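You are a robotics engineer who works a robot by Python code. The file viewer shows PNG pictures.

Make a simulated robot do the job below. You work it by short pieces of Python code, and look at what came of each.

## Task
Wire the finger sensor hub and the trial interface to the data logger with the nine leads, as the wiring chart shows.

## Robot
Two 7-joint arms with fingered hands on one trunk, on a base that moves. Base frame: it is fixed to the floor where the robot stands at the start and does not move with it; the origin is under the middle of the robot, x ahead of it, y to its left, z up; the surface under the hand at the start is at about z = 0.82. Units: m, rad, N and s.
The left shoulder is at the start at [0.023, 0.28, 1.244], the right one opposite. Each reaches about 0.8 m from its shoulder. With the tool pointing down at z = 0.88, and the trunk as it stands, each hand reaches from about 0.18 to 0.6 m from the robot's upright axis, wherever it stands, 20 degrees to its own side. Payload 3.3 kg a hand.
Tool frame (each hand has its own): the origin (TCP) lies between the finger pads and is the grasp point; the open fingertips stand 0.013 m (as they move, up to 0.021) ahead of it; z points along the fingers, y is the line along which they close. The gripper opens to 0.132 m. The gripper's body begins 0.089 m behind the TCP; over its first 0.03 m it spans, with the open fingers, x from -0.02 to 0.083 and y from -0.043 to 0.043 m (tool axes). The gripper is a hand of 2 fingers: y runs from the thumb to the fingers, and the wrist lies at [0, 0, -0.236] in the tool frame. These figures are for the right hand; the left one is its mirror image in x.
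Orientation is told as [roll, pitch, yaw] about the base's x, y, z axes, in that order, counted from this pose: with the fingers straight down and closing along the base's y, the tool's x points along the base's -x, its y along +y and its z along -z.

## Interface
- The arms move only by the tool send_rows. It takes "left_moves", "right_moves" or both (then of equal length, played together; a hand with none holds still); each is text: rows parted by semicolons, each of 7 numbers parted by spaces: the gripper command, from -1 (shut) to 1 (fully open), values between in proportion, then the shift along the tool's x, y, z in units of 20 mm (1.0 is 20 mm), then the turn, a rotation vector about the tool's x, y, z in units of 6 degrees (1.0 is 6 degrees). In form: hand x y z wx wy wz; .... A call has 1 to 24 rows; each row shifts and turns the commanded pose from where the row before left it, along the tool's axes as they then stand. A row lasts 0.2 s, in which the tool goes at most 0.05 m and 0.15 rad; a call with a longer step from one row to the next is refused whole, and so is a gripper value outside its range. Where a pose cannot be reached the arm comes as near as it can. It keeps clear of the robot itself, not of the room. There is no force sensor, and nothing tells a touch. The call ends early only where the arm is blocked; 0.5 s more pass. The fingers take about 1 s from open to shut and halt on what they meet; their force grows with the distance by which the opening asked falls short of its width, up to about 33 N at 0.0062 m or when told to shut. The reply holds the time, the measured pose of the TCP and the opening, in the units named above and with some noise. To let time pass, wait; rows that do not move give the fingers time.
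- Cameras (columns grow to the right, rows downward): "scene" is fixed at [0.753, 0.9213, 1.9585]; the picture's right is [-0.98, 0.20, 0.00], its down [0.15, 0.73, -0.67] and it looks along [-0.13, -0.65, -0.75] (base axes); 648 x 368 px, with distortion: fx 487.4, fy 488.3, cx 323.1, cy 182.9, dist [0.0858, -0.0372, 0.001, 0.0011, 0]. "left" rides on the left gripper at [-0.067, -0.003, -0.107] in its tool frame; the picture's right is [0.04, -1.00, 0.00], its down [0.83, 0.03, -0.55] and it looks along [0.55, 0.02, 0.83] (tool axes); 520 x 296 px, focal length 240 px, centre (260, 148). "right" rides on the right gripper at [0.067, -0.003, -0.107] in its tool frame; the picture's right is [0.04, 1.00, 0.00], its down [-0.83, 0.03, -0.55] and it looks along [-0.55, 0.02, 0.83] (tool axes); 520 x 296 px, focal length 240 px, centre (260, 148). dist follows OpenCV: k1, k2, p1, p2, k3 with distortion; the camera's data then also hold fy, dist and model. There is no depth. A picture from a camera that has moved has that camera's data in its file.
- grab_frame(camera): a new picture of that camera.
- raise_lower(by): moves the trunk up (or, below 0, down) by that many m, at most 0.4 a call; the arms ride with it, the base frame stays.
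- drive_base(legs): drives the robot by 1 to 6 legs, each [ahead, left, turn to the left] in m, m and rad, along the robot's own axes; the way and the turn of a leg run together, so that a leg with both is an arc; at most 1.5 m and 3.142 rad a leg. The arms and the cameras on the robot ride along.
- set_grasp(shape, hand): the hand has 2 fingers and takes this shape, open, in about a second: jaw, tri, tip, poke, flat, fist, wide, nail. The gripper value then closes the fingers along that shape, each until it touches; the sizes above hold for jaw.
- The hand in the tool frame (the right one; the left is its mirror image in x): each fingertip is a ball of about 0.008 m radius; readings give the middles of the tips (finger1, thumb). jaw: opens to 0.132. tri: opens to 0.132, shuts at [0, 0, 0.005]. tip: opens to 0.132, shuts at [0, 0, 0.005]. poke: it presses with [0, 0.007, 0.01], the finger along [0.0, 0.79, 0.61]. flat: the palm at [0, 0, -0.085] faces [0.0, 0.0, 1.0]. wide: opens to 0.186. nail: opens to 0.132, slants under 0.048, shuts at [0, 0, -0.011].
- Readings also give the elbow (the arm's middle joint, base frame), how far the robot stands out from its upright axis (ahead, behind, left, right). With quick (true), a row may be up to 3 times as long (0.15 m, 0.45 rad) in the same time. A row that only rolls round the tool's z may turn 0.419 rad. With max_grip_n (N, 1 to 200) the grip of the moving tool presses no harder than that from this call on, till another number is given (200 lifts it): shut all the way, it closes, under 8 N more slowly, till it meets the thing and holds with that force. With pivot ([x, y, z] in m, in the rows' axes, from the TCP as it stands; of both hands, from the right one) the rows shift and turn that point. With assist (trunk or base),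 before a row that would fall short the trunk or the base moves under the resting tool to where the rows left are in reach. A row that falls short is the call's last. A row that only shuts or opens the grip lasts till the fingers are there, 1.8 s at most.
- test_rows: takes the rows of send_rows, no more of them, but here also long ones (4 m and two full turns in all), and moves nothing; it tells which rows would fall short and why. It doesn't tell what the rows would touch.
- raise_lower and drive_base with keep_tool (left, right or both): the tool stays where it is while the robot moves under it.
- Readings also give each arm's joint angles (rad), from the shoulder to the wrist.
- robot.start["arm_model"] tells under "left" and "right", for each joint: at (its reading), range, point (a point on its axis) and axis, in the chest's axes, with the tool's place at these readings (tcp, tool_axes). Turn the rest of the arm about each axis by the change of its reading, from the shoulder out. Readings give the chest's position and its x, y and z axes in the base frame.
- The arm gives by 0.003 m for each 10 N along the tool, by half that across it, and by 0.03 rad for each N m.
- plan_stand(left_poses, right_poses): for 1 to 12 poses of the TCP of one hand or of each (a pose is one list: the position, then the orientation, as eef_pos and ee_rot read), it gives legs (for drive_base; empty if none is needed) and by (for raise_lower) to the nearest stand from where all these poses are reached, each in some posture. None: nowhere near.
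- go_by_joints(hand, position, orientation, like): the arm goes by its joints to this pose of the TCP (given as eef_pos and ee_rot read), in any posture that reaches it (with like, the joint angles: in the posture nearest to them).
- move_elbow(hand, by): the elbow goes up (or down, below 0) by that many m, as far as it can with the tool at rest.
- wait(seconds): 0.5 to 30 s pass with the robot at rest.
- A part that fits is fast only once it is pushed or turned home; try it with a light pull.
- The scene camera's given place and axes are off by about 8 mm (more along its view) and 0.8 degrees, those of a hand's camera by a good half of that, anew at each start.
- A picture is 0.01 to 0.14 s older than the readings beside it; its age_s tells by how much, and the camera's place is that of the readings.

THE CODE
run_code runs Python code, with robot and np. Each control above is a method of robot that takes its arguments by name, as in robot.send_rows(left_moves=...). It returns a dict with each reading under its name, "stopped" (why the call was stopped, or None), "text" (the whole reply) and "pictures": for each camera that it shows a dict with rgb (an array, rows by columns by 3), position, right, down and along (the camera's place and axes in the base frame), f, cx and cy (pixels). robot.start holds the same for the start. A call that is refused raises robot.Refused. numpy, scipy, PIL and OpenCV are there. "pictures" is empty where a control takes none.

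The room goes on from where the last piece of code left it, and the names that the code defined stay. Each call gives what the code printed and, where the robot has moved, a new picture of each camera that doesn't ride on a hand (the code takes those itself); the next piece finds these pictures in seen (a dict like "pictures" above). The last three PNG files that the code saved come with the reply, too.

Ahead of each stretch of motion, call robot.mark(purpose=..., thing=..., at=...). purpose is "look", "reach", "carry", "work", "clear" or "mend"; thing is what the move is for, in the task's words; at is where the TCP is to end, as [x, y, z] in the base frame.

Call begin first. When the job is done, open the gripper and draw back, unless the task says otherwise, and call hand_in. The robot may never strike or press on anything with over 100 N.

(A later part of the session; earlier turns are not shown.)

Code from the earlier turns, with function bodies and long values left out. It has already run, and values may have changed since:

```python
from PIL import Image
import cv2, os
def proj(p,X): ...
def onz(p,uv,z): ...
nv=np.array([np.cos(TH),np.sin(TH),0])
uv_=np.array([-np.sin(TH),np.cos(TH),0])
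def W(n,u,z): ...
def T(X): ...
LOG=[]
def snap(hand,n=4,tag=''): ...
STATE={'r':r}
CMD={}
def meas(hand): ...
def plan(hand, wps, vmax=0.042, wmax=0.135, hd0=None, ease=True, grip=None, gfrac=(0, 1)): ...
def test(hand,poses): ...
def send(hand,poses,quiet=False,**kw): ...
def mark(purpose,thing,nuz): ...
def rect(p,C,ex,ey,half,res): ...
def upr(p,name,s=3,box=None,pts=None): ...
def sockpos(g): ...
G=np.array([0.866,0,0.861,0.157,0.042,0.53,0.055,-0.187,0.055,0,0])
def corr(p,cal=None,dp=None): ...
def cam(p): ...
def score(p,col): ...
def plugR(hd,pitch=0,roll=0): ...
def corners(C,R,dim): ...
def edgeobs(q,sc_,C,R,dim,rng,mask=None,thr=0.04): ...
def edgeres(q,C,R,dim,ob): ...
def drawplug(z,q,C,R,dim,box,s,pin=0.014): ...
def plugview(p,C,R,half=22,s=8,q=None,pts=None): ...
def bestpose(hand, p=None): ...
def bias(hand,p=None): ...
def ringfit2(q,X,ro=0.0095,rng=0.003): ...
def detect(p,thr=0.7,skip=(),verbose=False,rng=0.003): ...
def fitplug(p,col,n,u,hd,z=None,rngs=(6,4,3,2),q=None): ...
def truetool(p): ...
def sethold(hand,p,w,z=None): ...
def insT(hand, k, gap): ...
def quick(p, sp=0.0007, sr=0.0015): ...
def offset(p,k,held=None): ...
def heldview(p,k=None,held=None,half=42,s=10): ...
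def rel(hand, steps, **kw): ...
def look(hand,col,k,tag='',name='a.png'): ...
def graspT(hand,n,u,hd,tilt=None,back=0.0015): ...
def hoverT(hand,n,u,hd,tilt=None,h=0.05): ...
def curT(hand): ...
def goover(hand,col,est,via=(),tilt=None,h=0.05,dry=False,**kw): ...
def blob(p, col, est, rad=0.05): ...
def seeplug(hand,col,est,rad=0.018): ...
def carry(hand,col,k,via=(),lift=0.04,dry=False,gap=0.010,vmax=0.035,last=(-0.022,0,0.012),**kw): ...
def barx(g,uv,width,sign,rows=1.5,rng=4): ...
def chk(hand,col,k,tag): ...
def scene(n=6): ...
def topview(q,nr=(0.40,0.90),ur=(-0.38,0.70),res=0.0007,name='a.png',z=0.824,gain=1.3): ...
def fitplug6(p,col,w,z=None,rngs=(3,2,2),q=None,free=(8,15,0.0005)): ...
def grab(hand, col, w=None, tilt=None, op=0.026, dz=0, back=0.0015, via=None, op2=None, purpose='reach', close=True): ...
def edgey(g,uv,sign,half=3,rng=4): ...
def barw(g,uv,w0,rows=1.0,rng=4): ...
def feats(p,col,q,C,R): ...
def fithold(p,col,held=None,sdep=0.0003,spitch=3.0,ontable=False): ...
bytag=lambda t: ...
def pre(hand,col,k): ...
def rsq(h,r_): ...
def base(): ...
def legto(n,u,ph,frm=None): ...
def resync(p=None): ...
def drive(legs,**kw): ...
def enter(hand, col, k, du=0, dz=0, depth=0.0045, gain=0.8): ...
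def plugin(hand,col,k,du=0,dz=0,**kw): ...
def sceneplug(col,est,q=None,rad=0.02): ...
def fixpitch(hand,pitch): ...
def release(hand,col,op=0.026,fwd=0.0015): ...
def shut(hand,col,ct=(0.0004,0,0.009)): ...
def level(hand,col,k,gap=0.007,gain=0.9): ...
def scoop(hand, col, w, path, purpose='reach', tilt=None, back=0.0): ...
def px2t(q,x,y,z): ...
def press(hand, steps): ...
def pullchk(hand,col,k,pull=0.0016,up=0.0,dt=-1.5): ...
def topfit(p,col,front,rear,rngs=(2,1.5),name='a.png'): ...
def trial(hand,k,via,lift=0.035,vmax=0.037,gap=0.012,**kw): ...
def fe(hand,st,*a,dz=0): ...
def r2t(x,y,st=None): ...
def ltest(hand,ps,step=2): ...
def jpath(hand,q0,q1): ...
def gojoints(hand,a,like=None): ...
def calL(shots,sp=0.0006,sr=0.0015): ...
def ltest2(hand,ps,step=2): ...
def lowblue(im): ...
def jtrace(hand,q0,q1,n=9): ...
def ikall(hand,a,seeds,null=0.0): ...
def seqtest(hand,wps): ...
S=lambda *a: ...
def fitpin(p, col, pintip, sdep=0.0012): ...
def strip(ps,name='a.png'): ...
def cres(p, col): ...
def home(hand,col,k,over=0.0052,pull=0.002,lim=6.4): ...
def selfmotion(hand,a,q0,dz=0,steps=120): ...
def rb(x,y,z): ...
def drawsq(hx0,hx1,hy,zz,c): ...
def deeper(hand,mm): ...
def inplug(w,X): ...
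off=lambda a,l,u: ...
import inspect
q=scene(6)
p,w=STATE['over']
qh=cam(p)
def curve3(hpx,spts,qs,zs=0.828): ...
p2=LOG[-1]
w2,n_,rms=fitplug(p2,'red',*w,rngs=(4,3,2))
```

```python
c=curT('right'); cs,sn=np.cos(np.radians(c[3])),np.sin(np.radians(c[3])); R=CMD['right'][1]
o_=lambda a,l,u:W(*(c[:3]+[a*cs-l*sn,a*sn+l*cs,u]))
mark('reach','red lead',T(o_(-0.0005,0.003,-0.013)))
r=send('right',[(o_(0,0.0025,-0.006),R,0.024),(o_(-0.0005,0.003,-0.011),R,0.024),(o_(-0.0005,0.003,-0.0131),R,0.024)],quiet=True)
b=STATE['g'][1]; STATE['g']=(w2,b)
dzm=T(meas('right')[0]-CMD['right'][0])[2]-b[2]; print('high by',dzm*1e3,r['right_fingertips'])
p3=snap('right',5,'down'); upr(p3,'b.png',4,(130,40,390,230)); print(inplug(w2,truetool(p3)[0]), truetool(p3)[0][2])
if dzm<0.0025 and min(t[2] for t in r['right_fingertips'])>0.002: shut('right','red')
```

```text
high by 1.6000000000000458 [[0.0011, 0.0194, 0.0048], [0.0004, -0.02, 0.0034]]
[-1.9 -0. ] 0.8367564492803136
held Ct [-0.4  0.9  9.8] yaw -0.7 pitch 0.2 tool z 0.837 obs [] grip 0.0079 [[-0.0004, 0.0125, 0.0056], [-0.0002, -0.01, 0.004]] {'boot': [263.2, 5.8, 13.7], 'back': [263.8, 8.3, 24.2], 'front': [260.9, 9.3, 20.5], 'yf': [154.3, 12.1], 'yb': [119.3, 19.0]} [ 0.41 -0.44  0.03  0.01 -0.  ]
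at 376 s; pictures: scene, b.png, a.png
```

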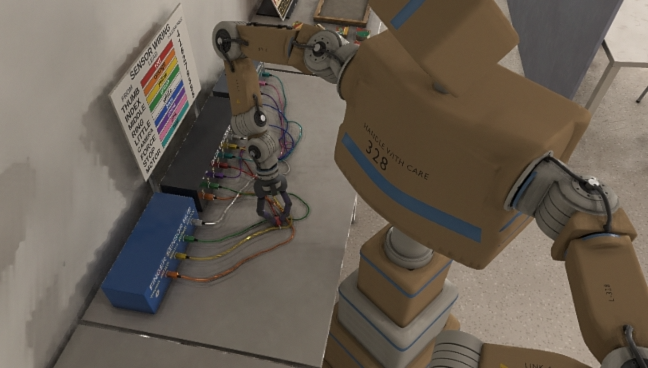

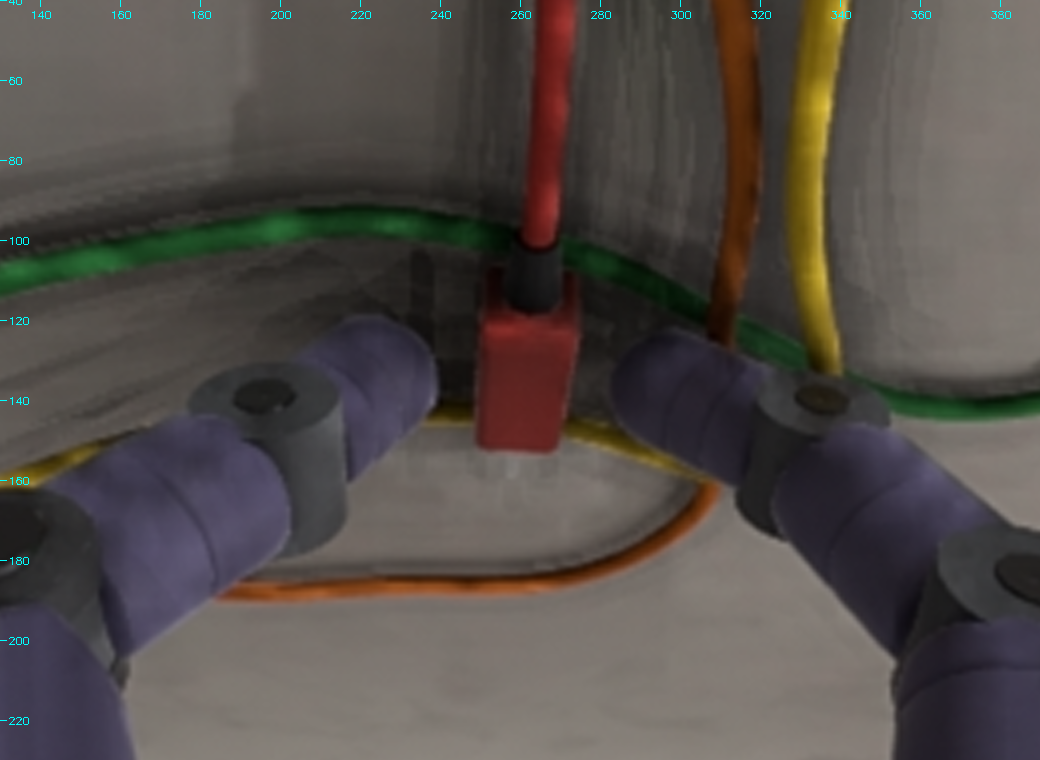

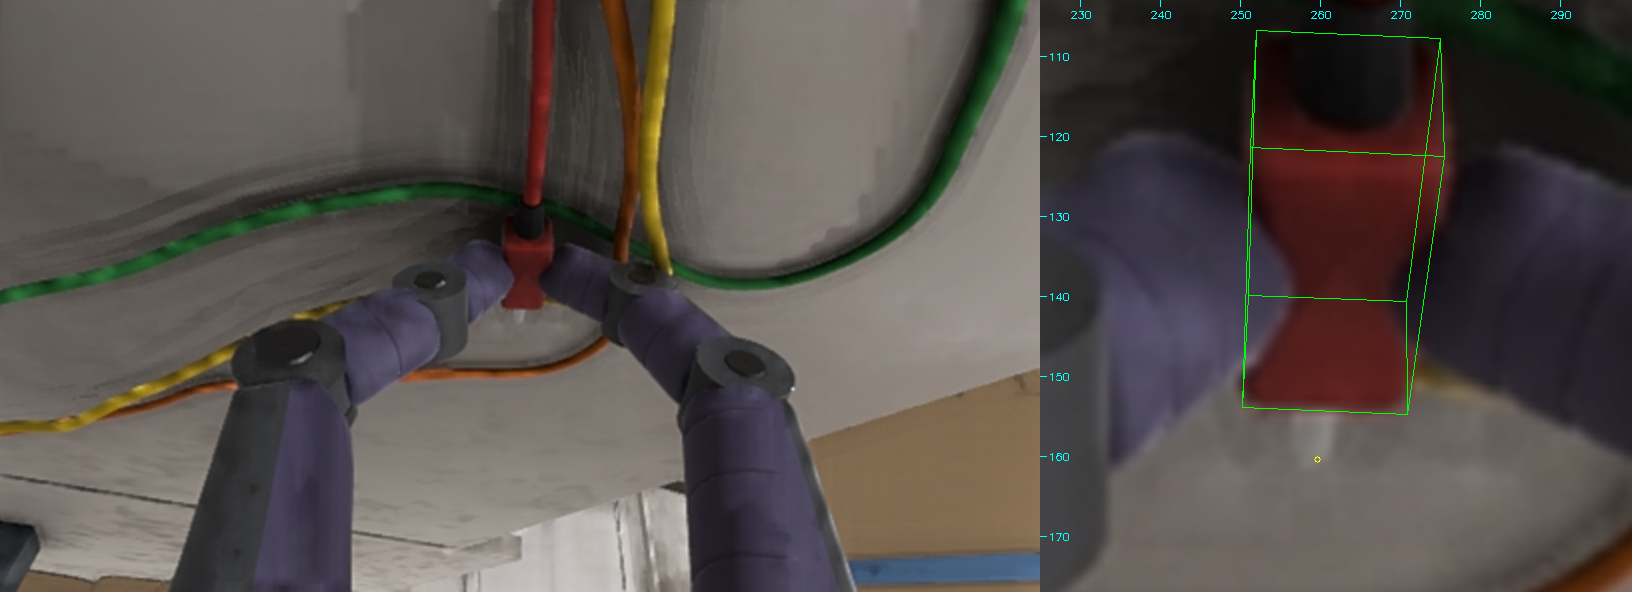

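```python
c=curT('right')
wps=[c+[0,0.002,0.022,0,0],(0.645,0.40,0.872,112,18),(0.665,0.50,0.875,88,18)]
ps=plan('right',wps,vmax=0.028); t=test('right',ps); print(len(ps),t); assert t.startswith('every')
mark('carry','red lead',wps[-1]); send('right',ps)
p=snap('right',5,'mid red'); h,v_=fithold(p,'red'); print('slip',(v_*[1e3,1e3,1e3,1,1]).round(1))
Image.fromarray(np.hstack([cv2.resize(p['rgb'],None,fx=2,fy=2,interpolation=cv2.INTER_CUBIC),heldview(p,None,h,37,8)])).save('a.png')
q=scene(6); topview(q,(0.5,0.92),(-0.1,0.7),0.0006,'b.png')
```

```text
8 every row is in reach
right fingertips at the last pose, as now bent (base frame): [[0.796, 0.218, 0.871], [0.816, 0.208, 0.872]]
right t 379.0 pos [0.6655 0.5028 0.8757] hd,tilt [88.1 18. ] meas-cmd mm [0.5 2.8 0.7] deg [0.1 0.3 0.1] grip 0.008 q [ 1.08  0.99 -1.78  2.08 -0.75 -0.63  0.21] stopped None
slip [ 0.1  0.1 -0.  -0.2  0.2]
at 379 s; pictures: scene, a.png, b.png
```

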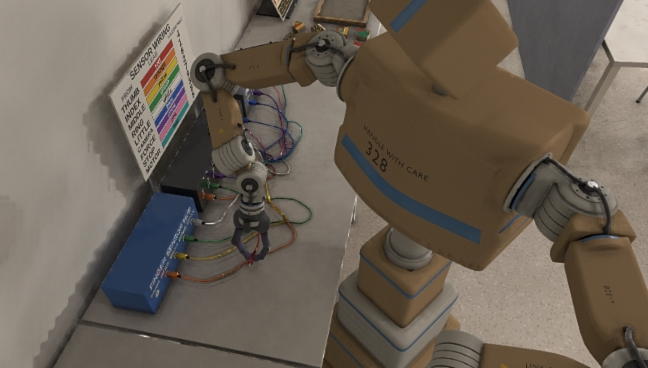

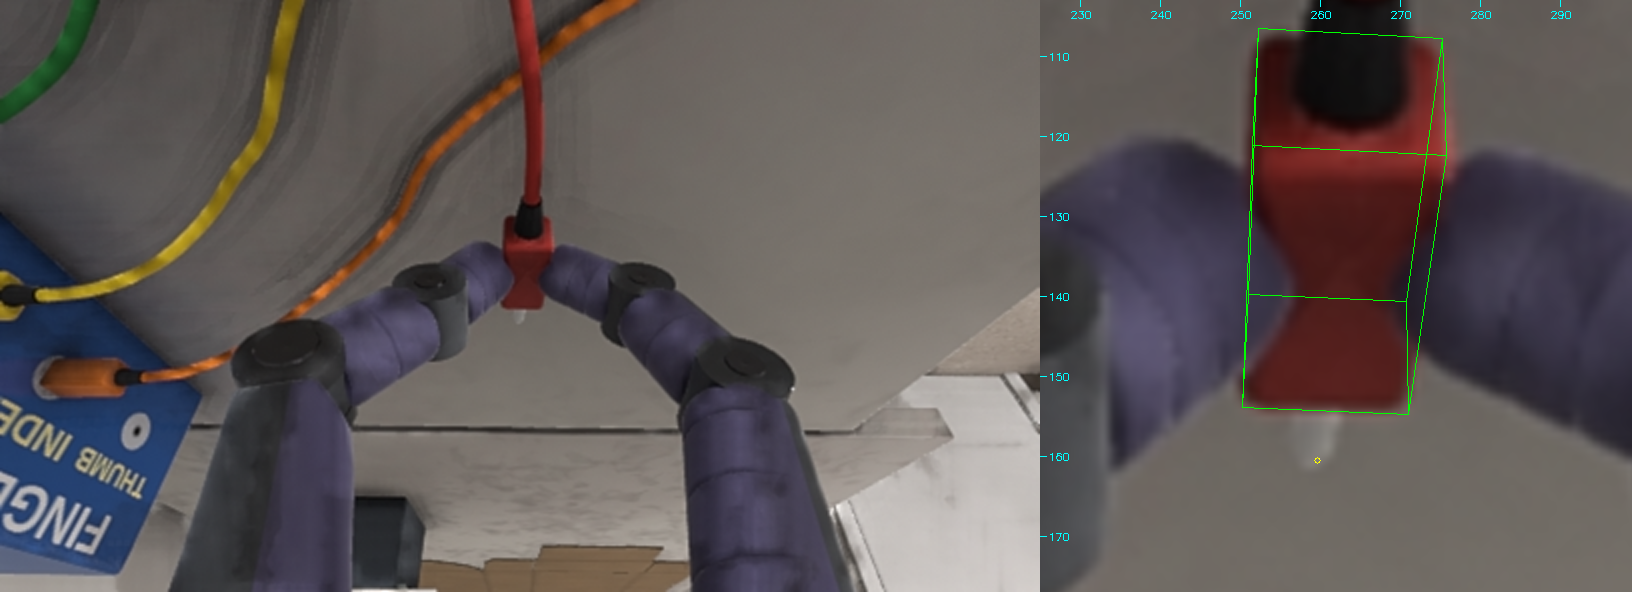

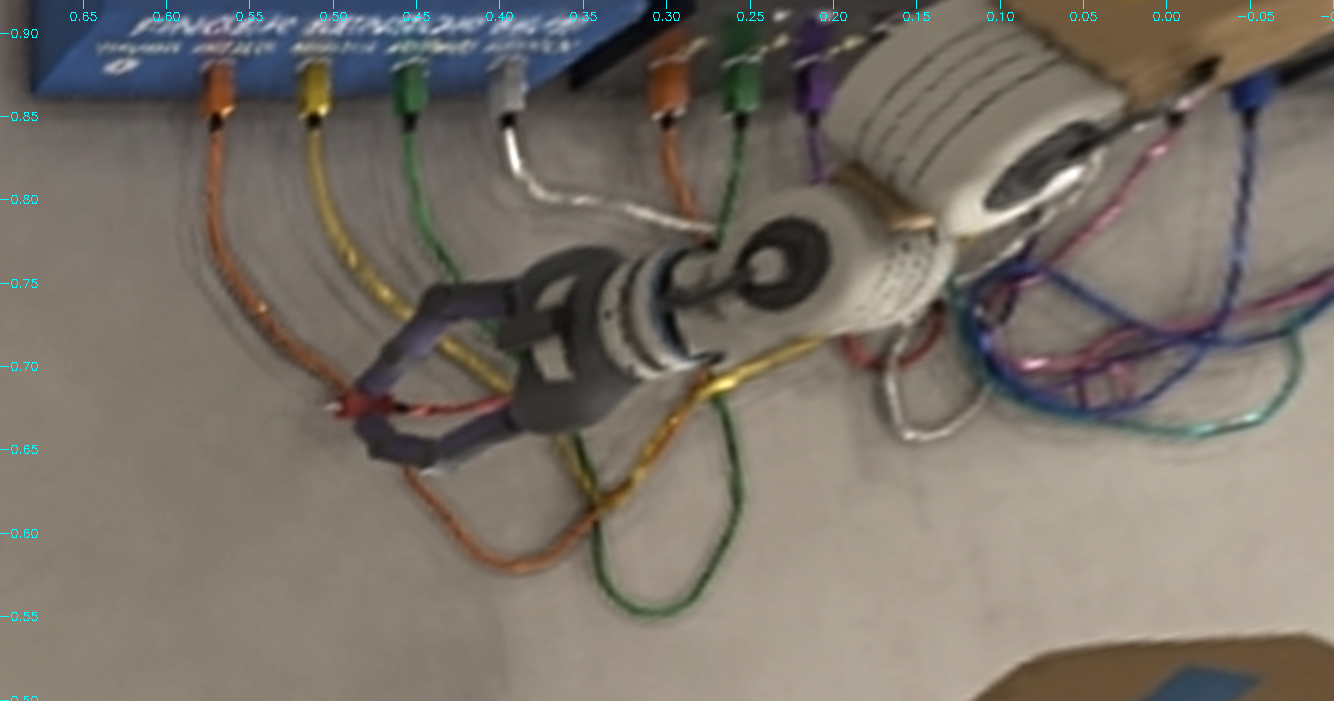

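```python
wps=[(0.695,0.585,0.877,58,18),(0.745,0.635,0.878,27,18)]
ps=plan('right',wps,vmax=0.026); t=test('right',ps); print(len(ps),t); assert t.startswith('every')
mark('carry','red lead',insT('right','THUMB',0.012)); send('right',ps)
p=snap('right',5,'mid red'); h,v_=fithold(p,'red'); print('slip',(v_*[1e3,1e3,1e3,1,1]).round(1))
Image.fromarray(np.hstack([cv2.resize(p['rgb'],None,fx=2,fy=2,interpolation=cv2.INTER_CUBIC),heldview(p,None,h,37,8)])).save('a.png')
q=scene(6); topview(q,(0.5,0.92),(-0.1,0.7),0.0006,'b.png')
```

```text
9 every row is in reach
right fingertips at the last pose, as now bent (base frame): [[0.933, 0.317, 0.875], [0.934, 0.295, 0.875]]
right t 381.4 pos [0.7428 0.639  0.8793] hd,tilt [26.8 17.9] meas-cmd mm [-2.2  4.   1.3] deg [-0.1  0.  -0.2] grip 0.008 q [ 1.16  0.43 -1.56  1.31 -1.21 -0.63  1.28] stopped None
slip [0.  0.1 0.  0.2 0.1]
at 384 s; pictures: scene, a.png, b.png
```

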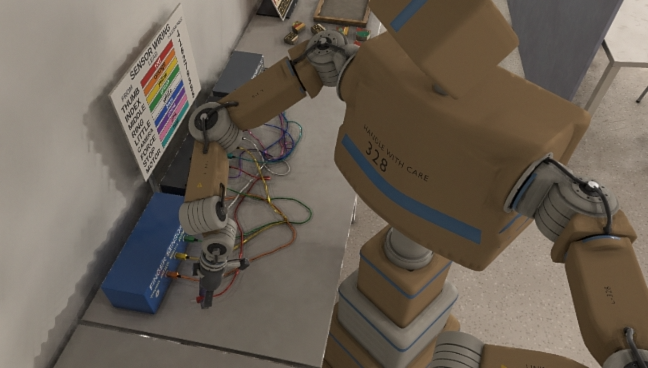

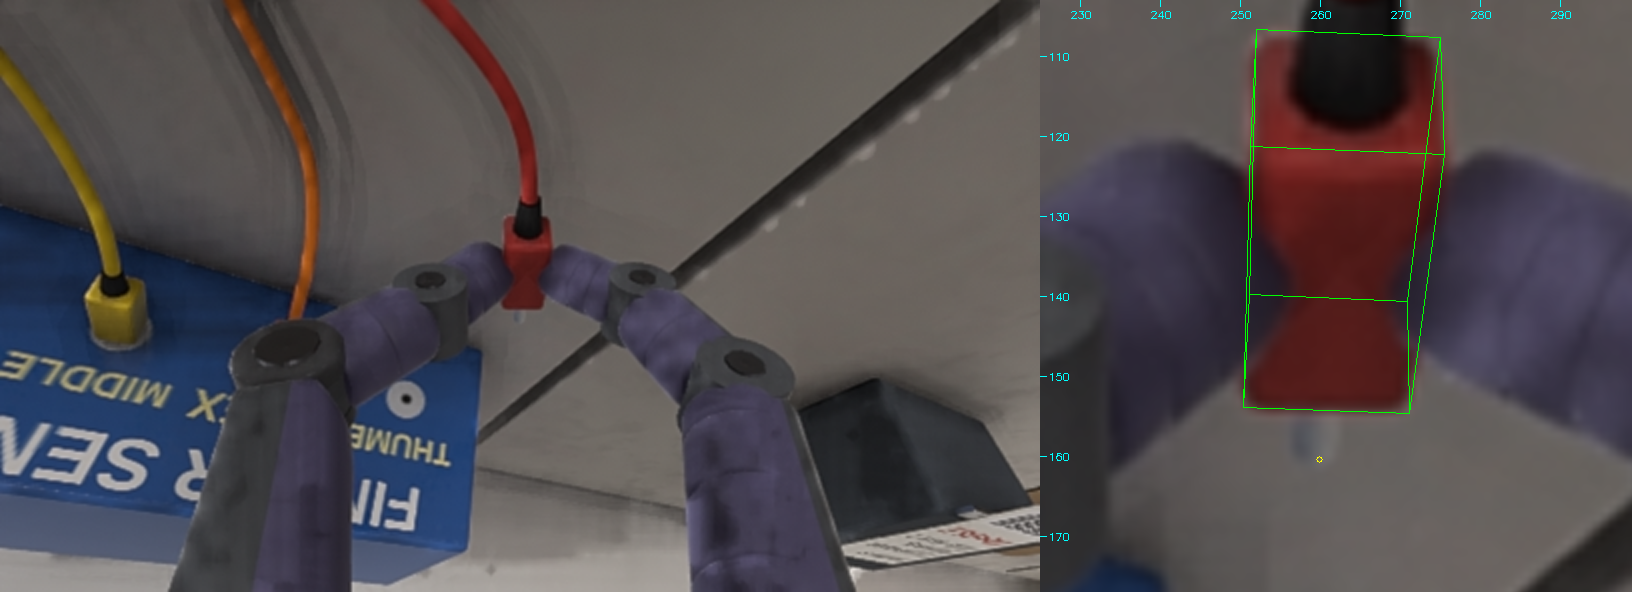

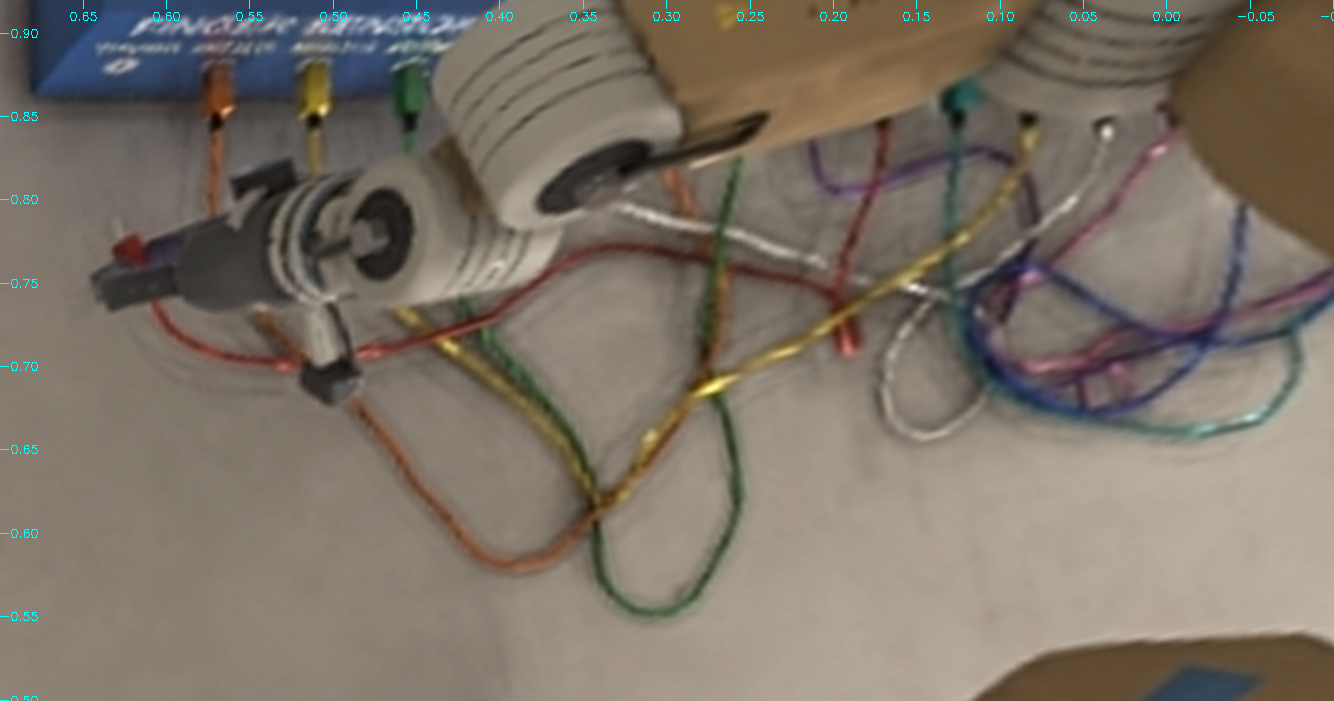

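```python
print(T(np.array(STATE['r']['right_elbow'])) if 'right_elbow' in STATE['r'] else [k for k in STATE['r'] if 'elb' in k])
carry('right','red','THUMB',via=[],lift=0,gap=0.012,vmax=0.025,last=(-0.022,0.002,0.005))
print(T(np.array(STATE['r']['right_elbow'])) if 'right_elbow' in STATE['r'] else None)
```

```text
[0.7319 0.412  1.2304]
right t 385.9 pos [0.8232 0.6411 0.8715] hd,tilt [ 0.7 18. ] meas-cmd mm [-1.6  4.3  1.9] deg [-0.1  0.  -0.2] grip 0.0081 q [ 1.18  0.28 -1.5   0.73 -1.16 -0.52  1.3 ] stopped None
obs ['THUMB'] res 0.01 slip [ 0.1  0.1 -0.   0.9  0.6] tip mm [-9.7 -1.1  1.6] ang [0.9 0.6] bias [-0.6  3.3  1.5] dp [-0.  -0.2  0.  -0.  -0.  -0. ]
{'boot': [263.5, 13.3, 13.2], 'back': [263.1, 16.2, 24.7], 'front': [261.4, 12.0, 20.5], 'yf': [154.4, 13.3], 'yb': [118.9, 24.4]} [-0.12  0.13 -0.02 -0.01  0.01] [[-0.0004, 0.0125, 0.0056], [-0.0002, -0.01, 0.004]]
[0.7068 0.4445 1.2342]
at 386 s; pictures: scene, a.png
```

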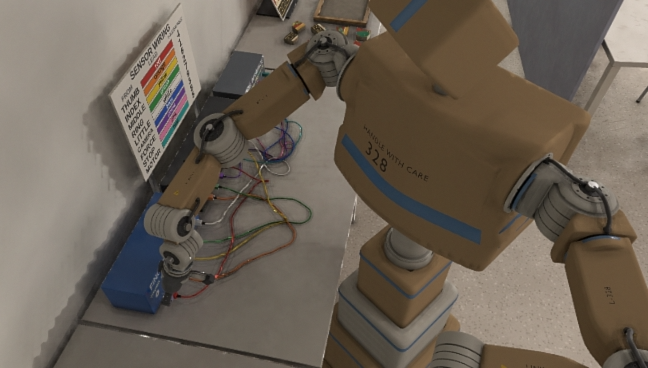

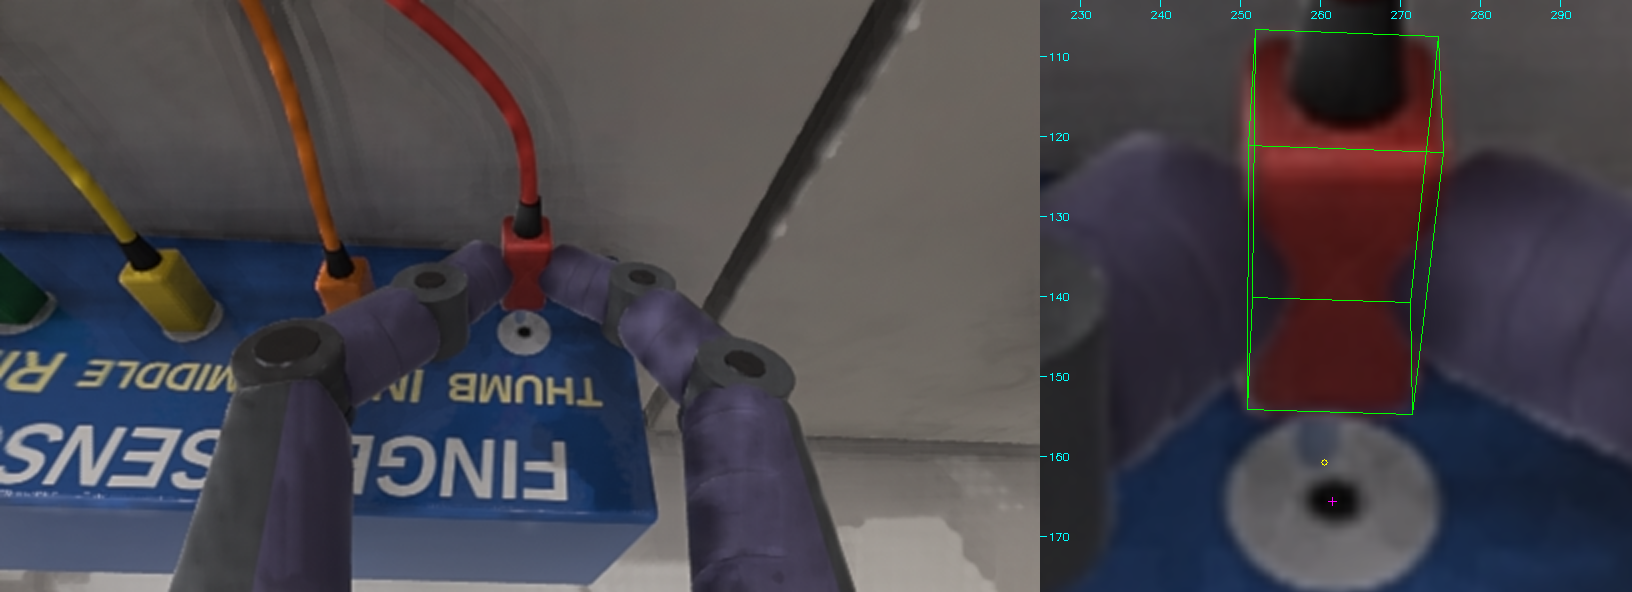

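```python
c=curT('right'); ps=plan('right',[c+[0.03,0.0015,-0.003,0,2.5]],vmax=0.01); t=test('right',ps); print(t); assert t.startswith('every')
ok=plugin('right','red','THUMB',du=0.0005,dz=0.0003,lim=6.7,pull=0.0022); print(ok)
```

```text
every row is in reach
right fingertips at the last pose, as now bent (base frame): [[1.041, 0.277, 0.863], [1.032, 0.257, 0.864]]
enter obs [] tip mm [ 2.8  1.6 -1. ] lag [-1.7  1.1 -0.7] lag(read) [-1.8  1.   1. ] grip 0.0081
slip at entry [ 0.   0.1  0.   0.3 -0.3]
home obs [] tip mm [13.5  1.6 -0.1] lag [-4.8  1.   0.6] lag(read) [-5.9  0.7  0.5] grip 0.0083
ring 5.7
pull obs [] tip mm [13.   0.1 -0.4] lag [ 2.1 -0.4 -0.2] lag(read) [ 2.4  0.6 -1.4] grip 0.0082
ring after pull 6.0
True
at 389 s; pictures: scene, a.png
```

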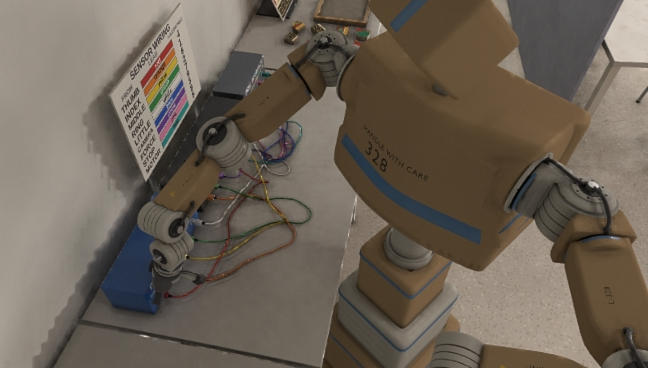

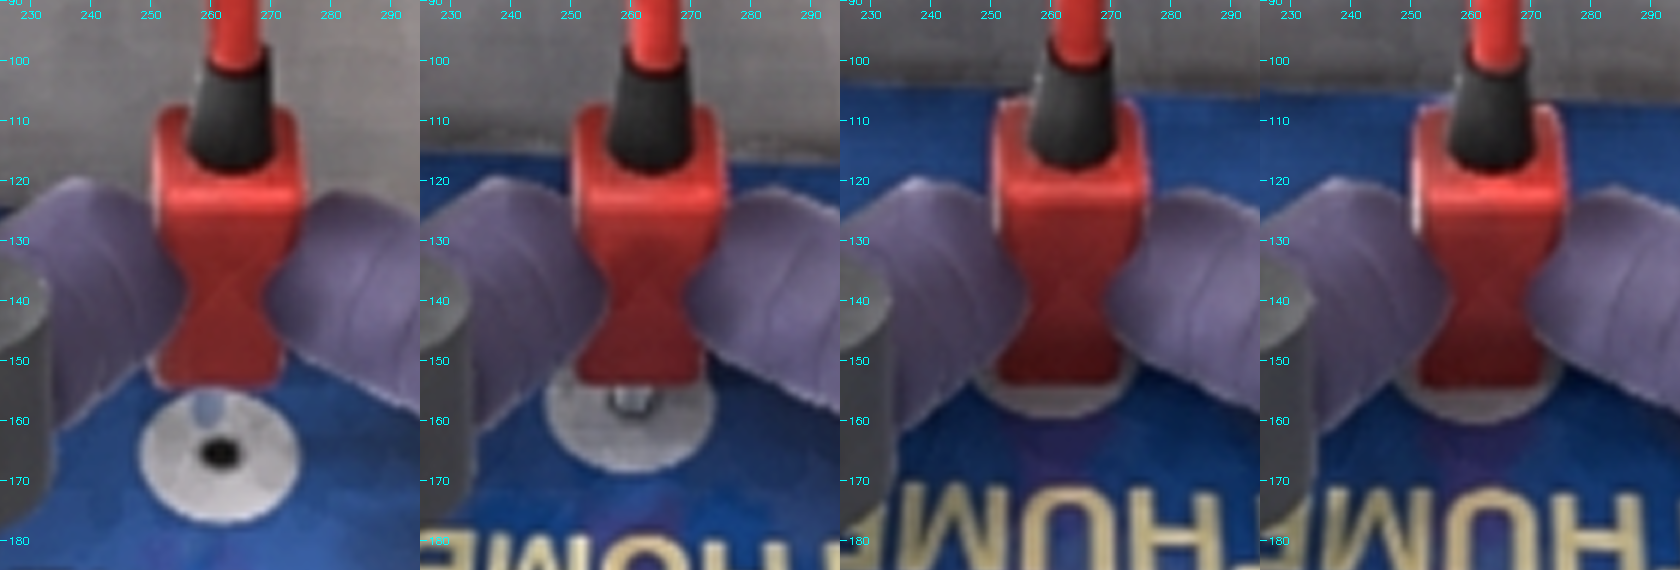

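```python
c=curT('right'); up=c+[-0.008,0,0.028,0,0]
wps=[up,(0.785,0.60,0.94,2,18),(0.765,0.50,0.965,5,18)]
ps=plan('right',wps,grip=0.13,gfrac=(0.4,1)); t=test('right',ps); print(len(ps),t); assert t.startswith('every')
up=release('right','red',op=0.026)
ps=plan('right',wps,grip=0.13,gfrac=(0.4,1)); mark('clear','red lead',wps[-1]); send('right',ps)
p=snap('right',8,'final hub'); Image.fromarray(cv2.resize(p['rgb'],None,fx=3,fy=3,interpolation=cv2.INTER_CUBIC)).save('a.png')
q=scene(6); topview(q,(0.5,0.92),(-0.35,0.7),0.0007,'b.png')
```

```text
7 every row is in reach
right fingertips at the last pose, as now bent (base frame): [[0.904, 0.184, 0.961], [0.896, 0.163, 0.963]]
right t 392.2 pos [0.7667 0.5018 0.9658] hd,tilt [ 5.  18.1] meas-cmd mm [1.7 1.8 0.8] deg [ 0.2 -0.1 -0. ] grip 0.1294 q [ 1.58  0.75 -1.97  2.02 -1.38 -0.43  2.15] stopped None
at 392 s; pictures: scene, a.png, b.png
```

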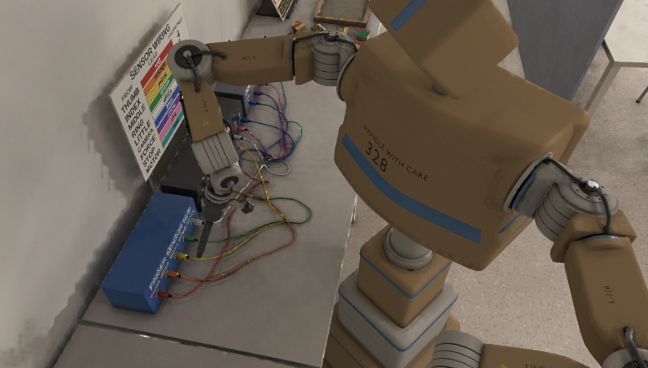

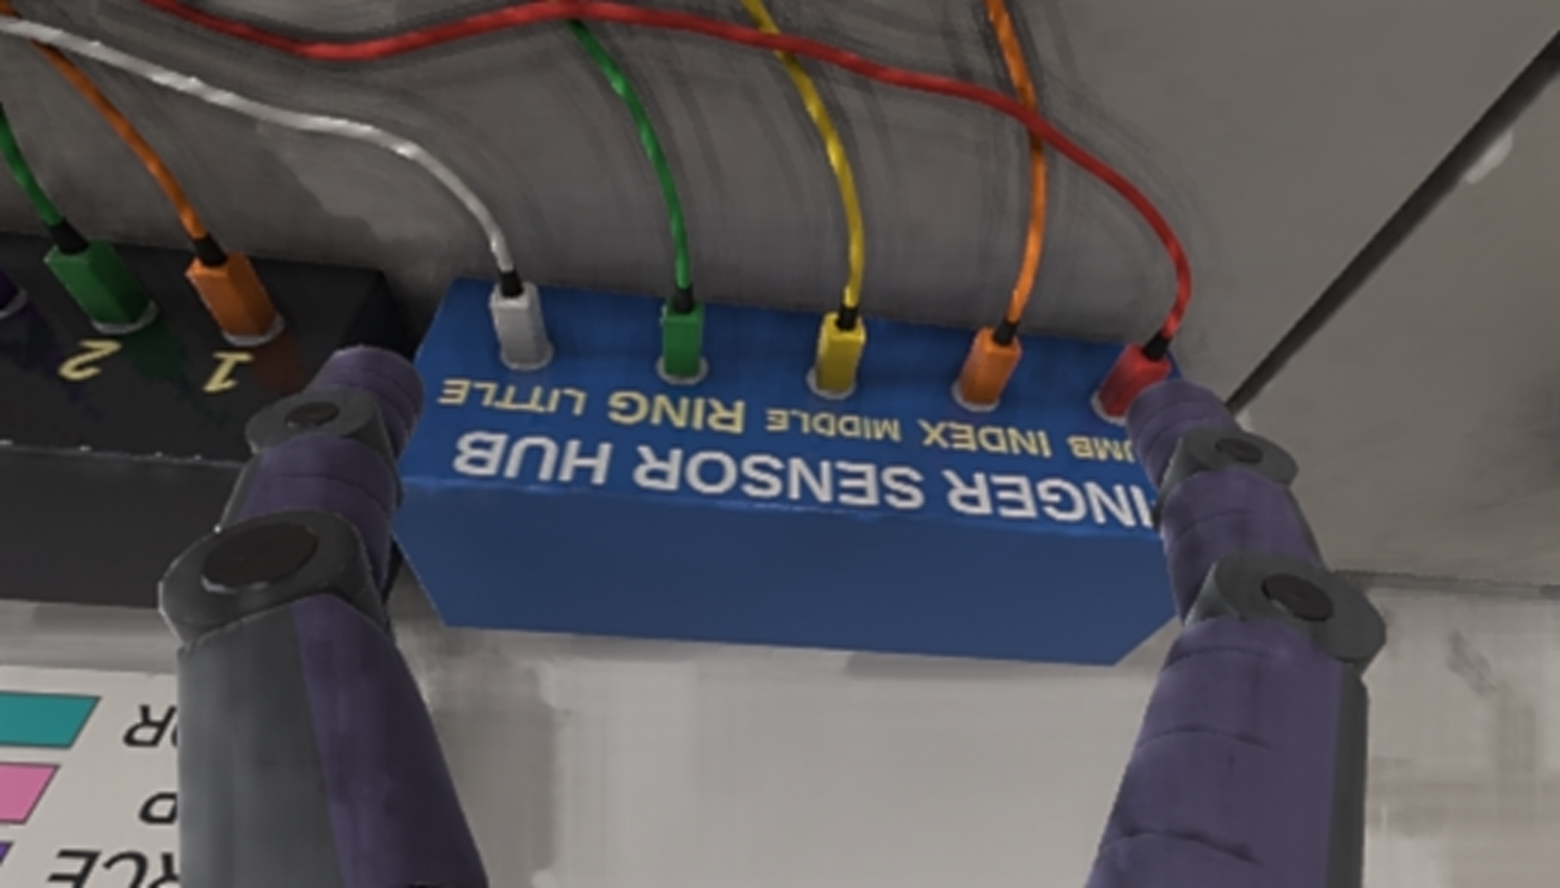

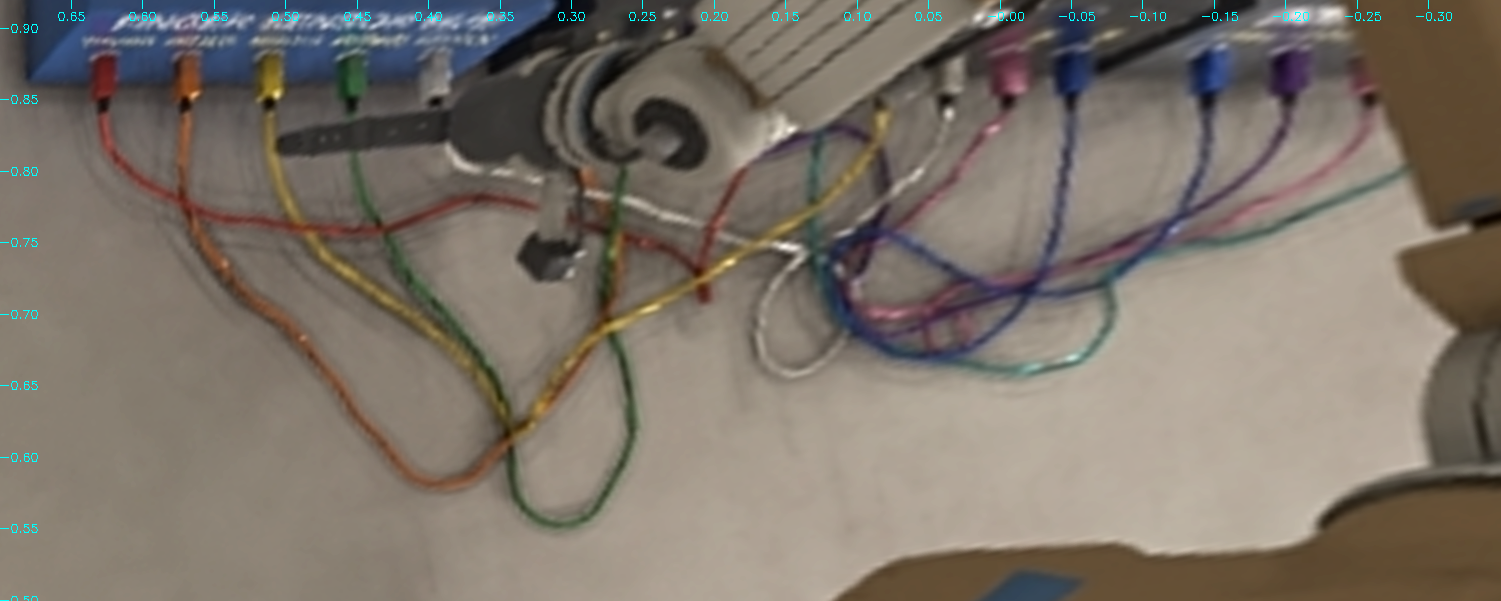

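```python
def rowview(p,ur,z=0.8665,res=0.0002,nr=(0.815,0.885),name=None):
    qq=cam(p) if p['hand']!='scene' else p
    C=W((nr[0]+nr[1])/2,(ur[0]+ur[1])/2,z); im=rect(qq,C,-uv_,-nv,((ur[1]-ur[0])/2,(nr[1]-nr[0])/2),res); im=np.clip(im*1.4,0,255).astype(np.uint8)
    for k,X in sockpos(G).items():
        t=T(X)
        if ur[0]<t[1]<ur[1]:
            x=int((ur[1]-t[1])/res)
            for nn in (t[0],t[0]-0.028):
                y=int((nr[1]-nn)/res); cv2.line(im,(x-60,y),(x-40,y),(0,255,255),1); cv2.line(im,(x+40,y),(x+60,y),(0,255,255),1)
            cv2.putText(im,k,(x-20,15),0,0.5,(0,255,255),1)
    if name: Image.fromarray(im).save(name)
    return im
rowview(p,(0.25,0.68),res=0.00025,name='a.png')
print(T(np.array(STATE['r']['right_elbow'])))
for wps in ([(0.755,0.34,0.97,10,18),(0.745,0.16,0.975,10,18)],[(0.755,0.34,0.97,10,18),(0.745,0.16,0.975,10,18),(0.70,0.02,1.02,-15,25)]):
    ps=plan('right',wps); print(len(ps),test('right',ps))
```

```text
[0.7883 0.3451 1.3354]
10 right hand would fall short: row 6, 7 (row 6: joint 3, 4 at its end (1 is at the shoulder); short by 0.019 m and 0.0 rad; another posture of the arm reaches the last pose; with assist the robot looks for a place from which the rows are in reach)
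right fingertips at the last pose, as now bent (base frame): [[0.767, -0.064, 0.97], [0.735, -0.206, 0.97]]
14 right hand would fall short: row 6, 7, 12, 13 (row 6: joint 3, 4 at its end (1 is at the shoulder); short by 0.027 m and 0.0 rad; another posture of the arm reaches the last pose; with assist the robot looks for a place from which the rows are in reach)
right fingertips at the last pose, as now bent (base frame): [[0.7, -0.19, 1.015], [0.611, -0.306, 1.015]]
at 392 s; pictures: scene, a.png
```

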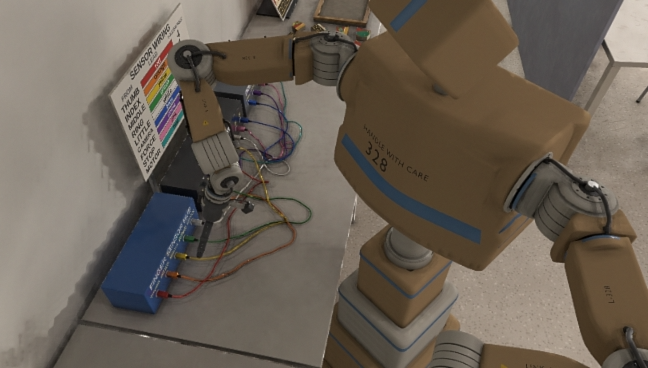

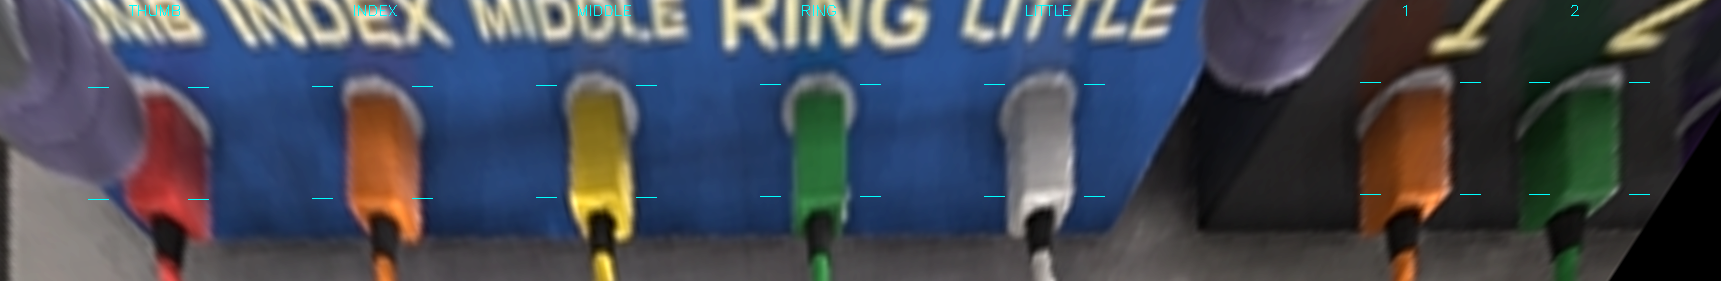

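```python
for wps in ([(0.78,0.34,0.955,3,14),(0.78,0.17,0.955,0,14)],
            [(0.78,0.34,0.955,3,14),(0.78,0.17,0.955,0,14),(0.76,-0.02,0.97,-8,18),(0.73,-0.12,1.0,-12,20)],
            [(0.785,0.34,0.95,0,12),(0.785,0.17,0.95,-3,12),(0.76,-0.02,0.97,-8,18),(0.73,-0.12,1.0,-12,20)]):
    ps=plan('right',wps); print(len(ps),test('right',ps))
```

```text
9 every row is in reach
right fingertips at the last pose, as now bent (base frame): [[0.815, -0.072, 0.95], [0.759, -0.207, 0.95]]
17 every row is in reach
right fingertips at the last pose, as now bent (base frame): [[0.67, -0.328, 0.995], [0.588, -0.449, 0.995]]
17 every row is in reach
right fingertips at the last pose, as now bent (base frame): [[0.671, -0.328, 0.995], [0.588, -0.449, 0.994]]
at 392 s; pictures: scene
```

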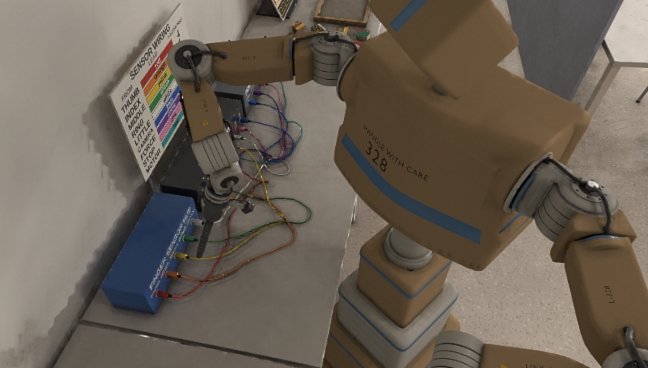

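```python
wps=[(0.78,0.34,0.955,3,14),(0.78,0.15,0.955,0,14)]
ps=plan('right',wps); t=test('right',ps); assert t.startswith('every'),t
mark('clear','the nine leads',wps[-1]); send('right',ps)
p=snap('right',8,'final logger'); Image.fromarray(cv2.resize(p['rgb'],None,fx=3,fy=3,interpolation=cv2.INTER_CUBIC)).save('a.png')
rowview(p,(-0.05,0.36),res=0.00025,name='b.png')
q=scene(8); topview(q,(0.5,0.92),(-0.35,0.7),0.0007,'c.png')
```

```text
right t 395.0 pos [0.7798 0.1518 0.9547] hd,tilt [-0.3 13.9] meas-cmd mm [-0.2  1.8 -0.3] deg [ 0.1  0.1 -0.3] grip 0.1294 q [ 1.6   2.25 -2.05  2.25 -1.04 -0.48  0.84] stopped None
at 395 s; pictures: scene, a.png, b.png, c.png
```

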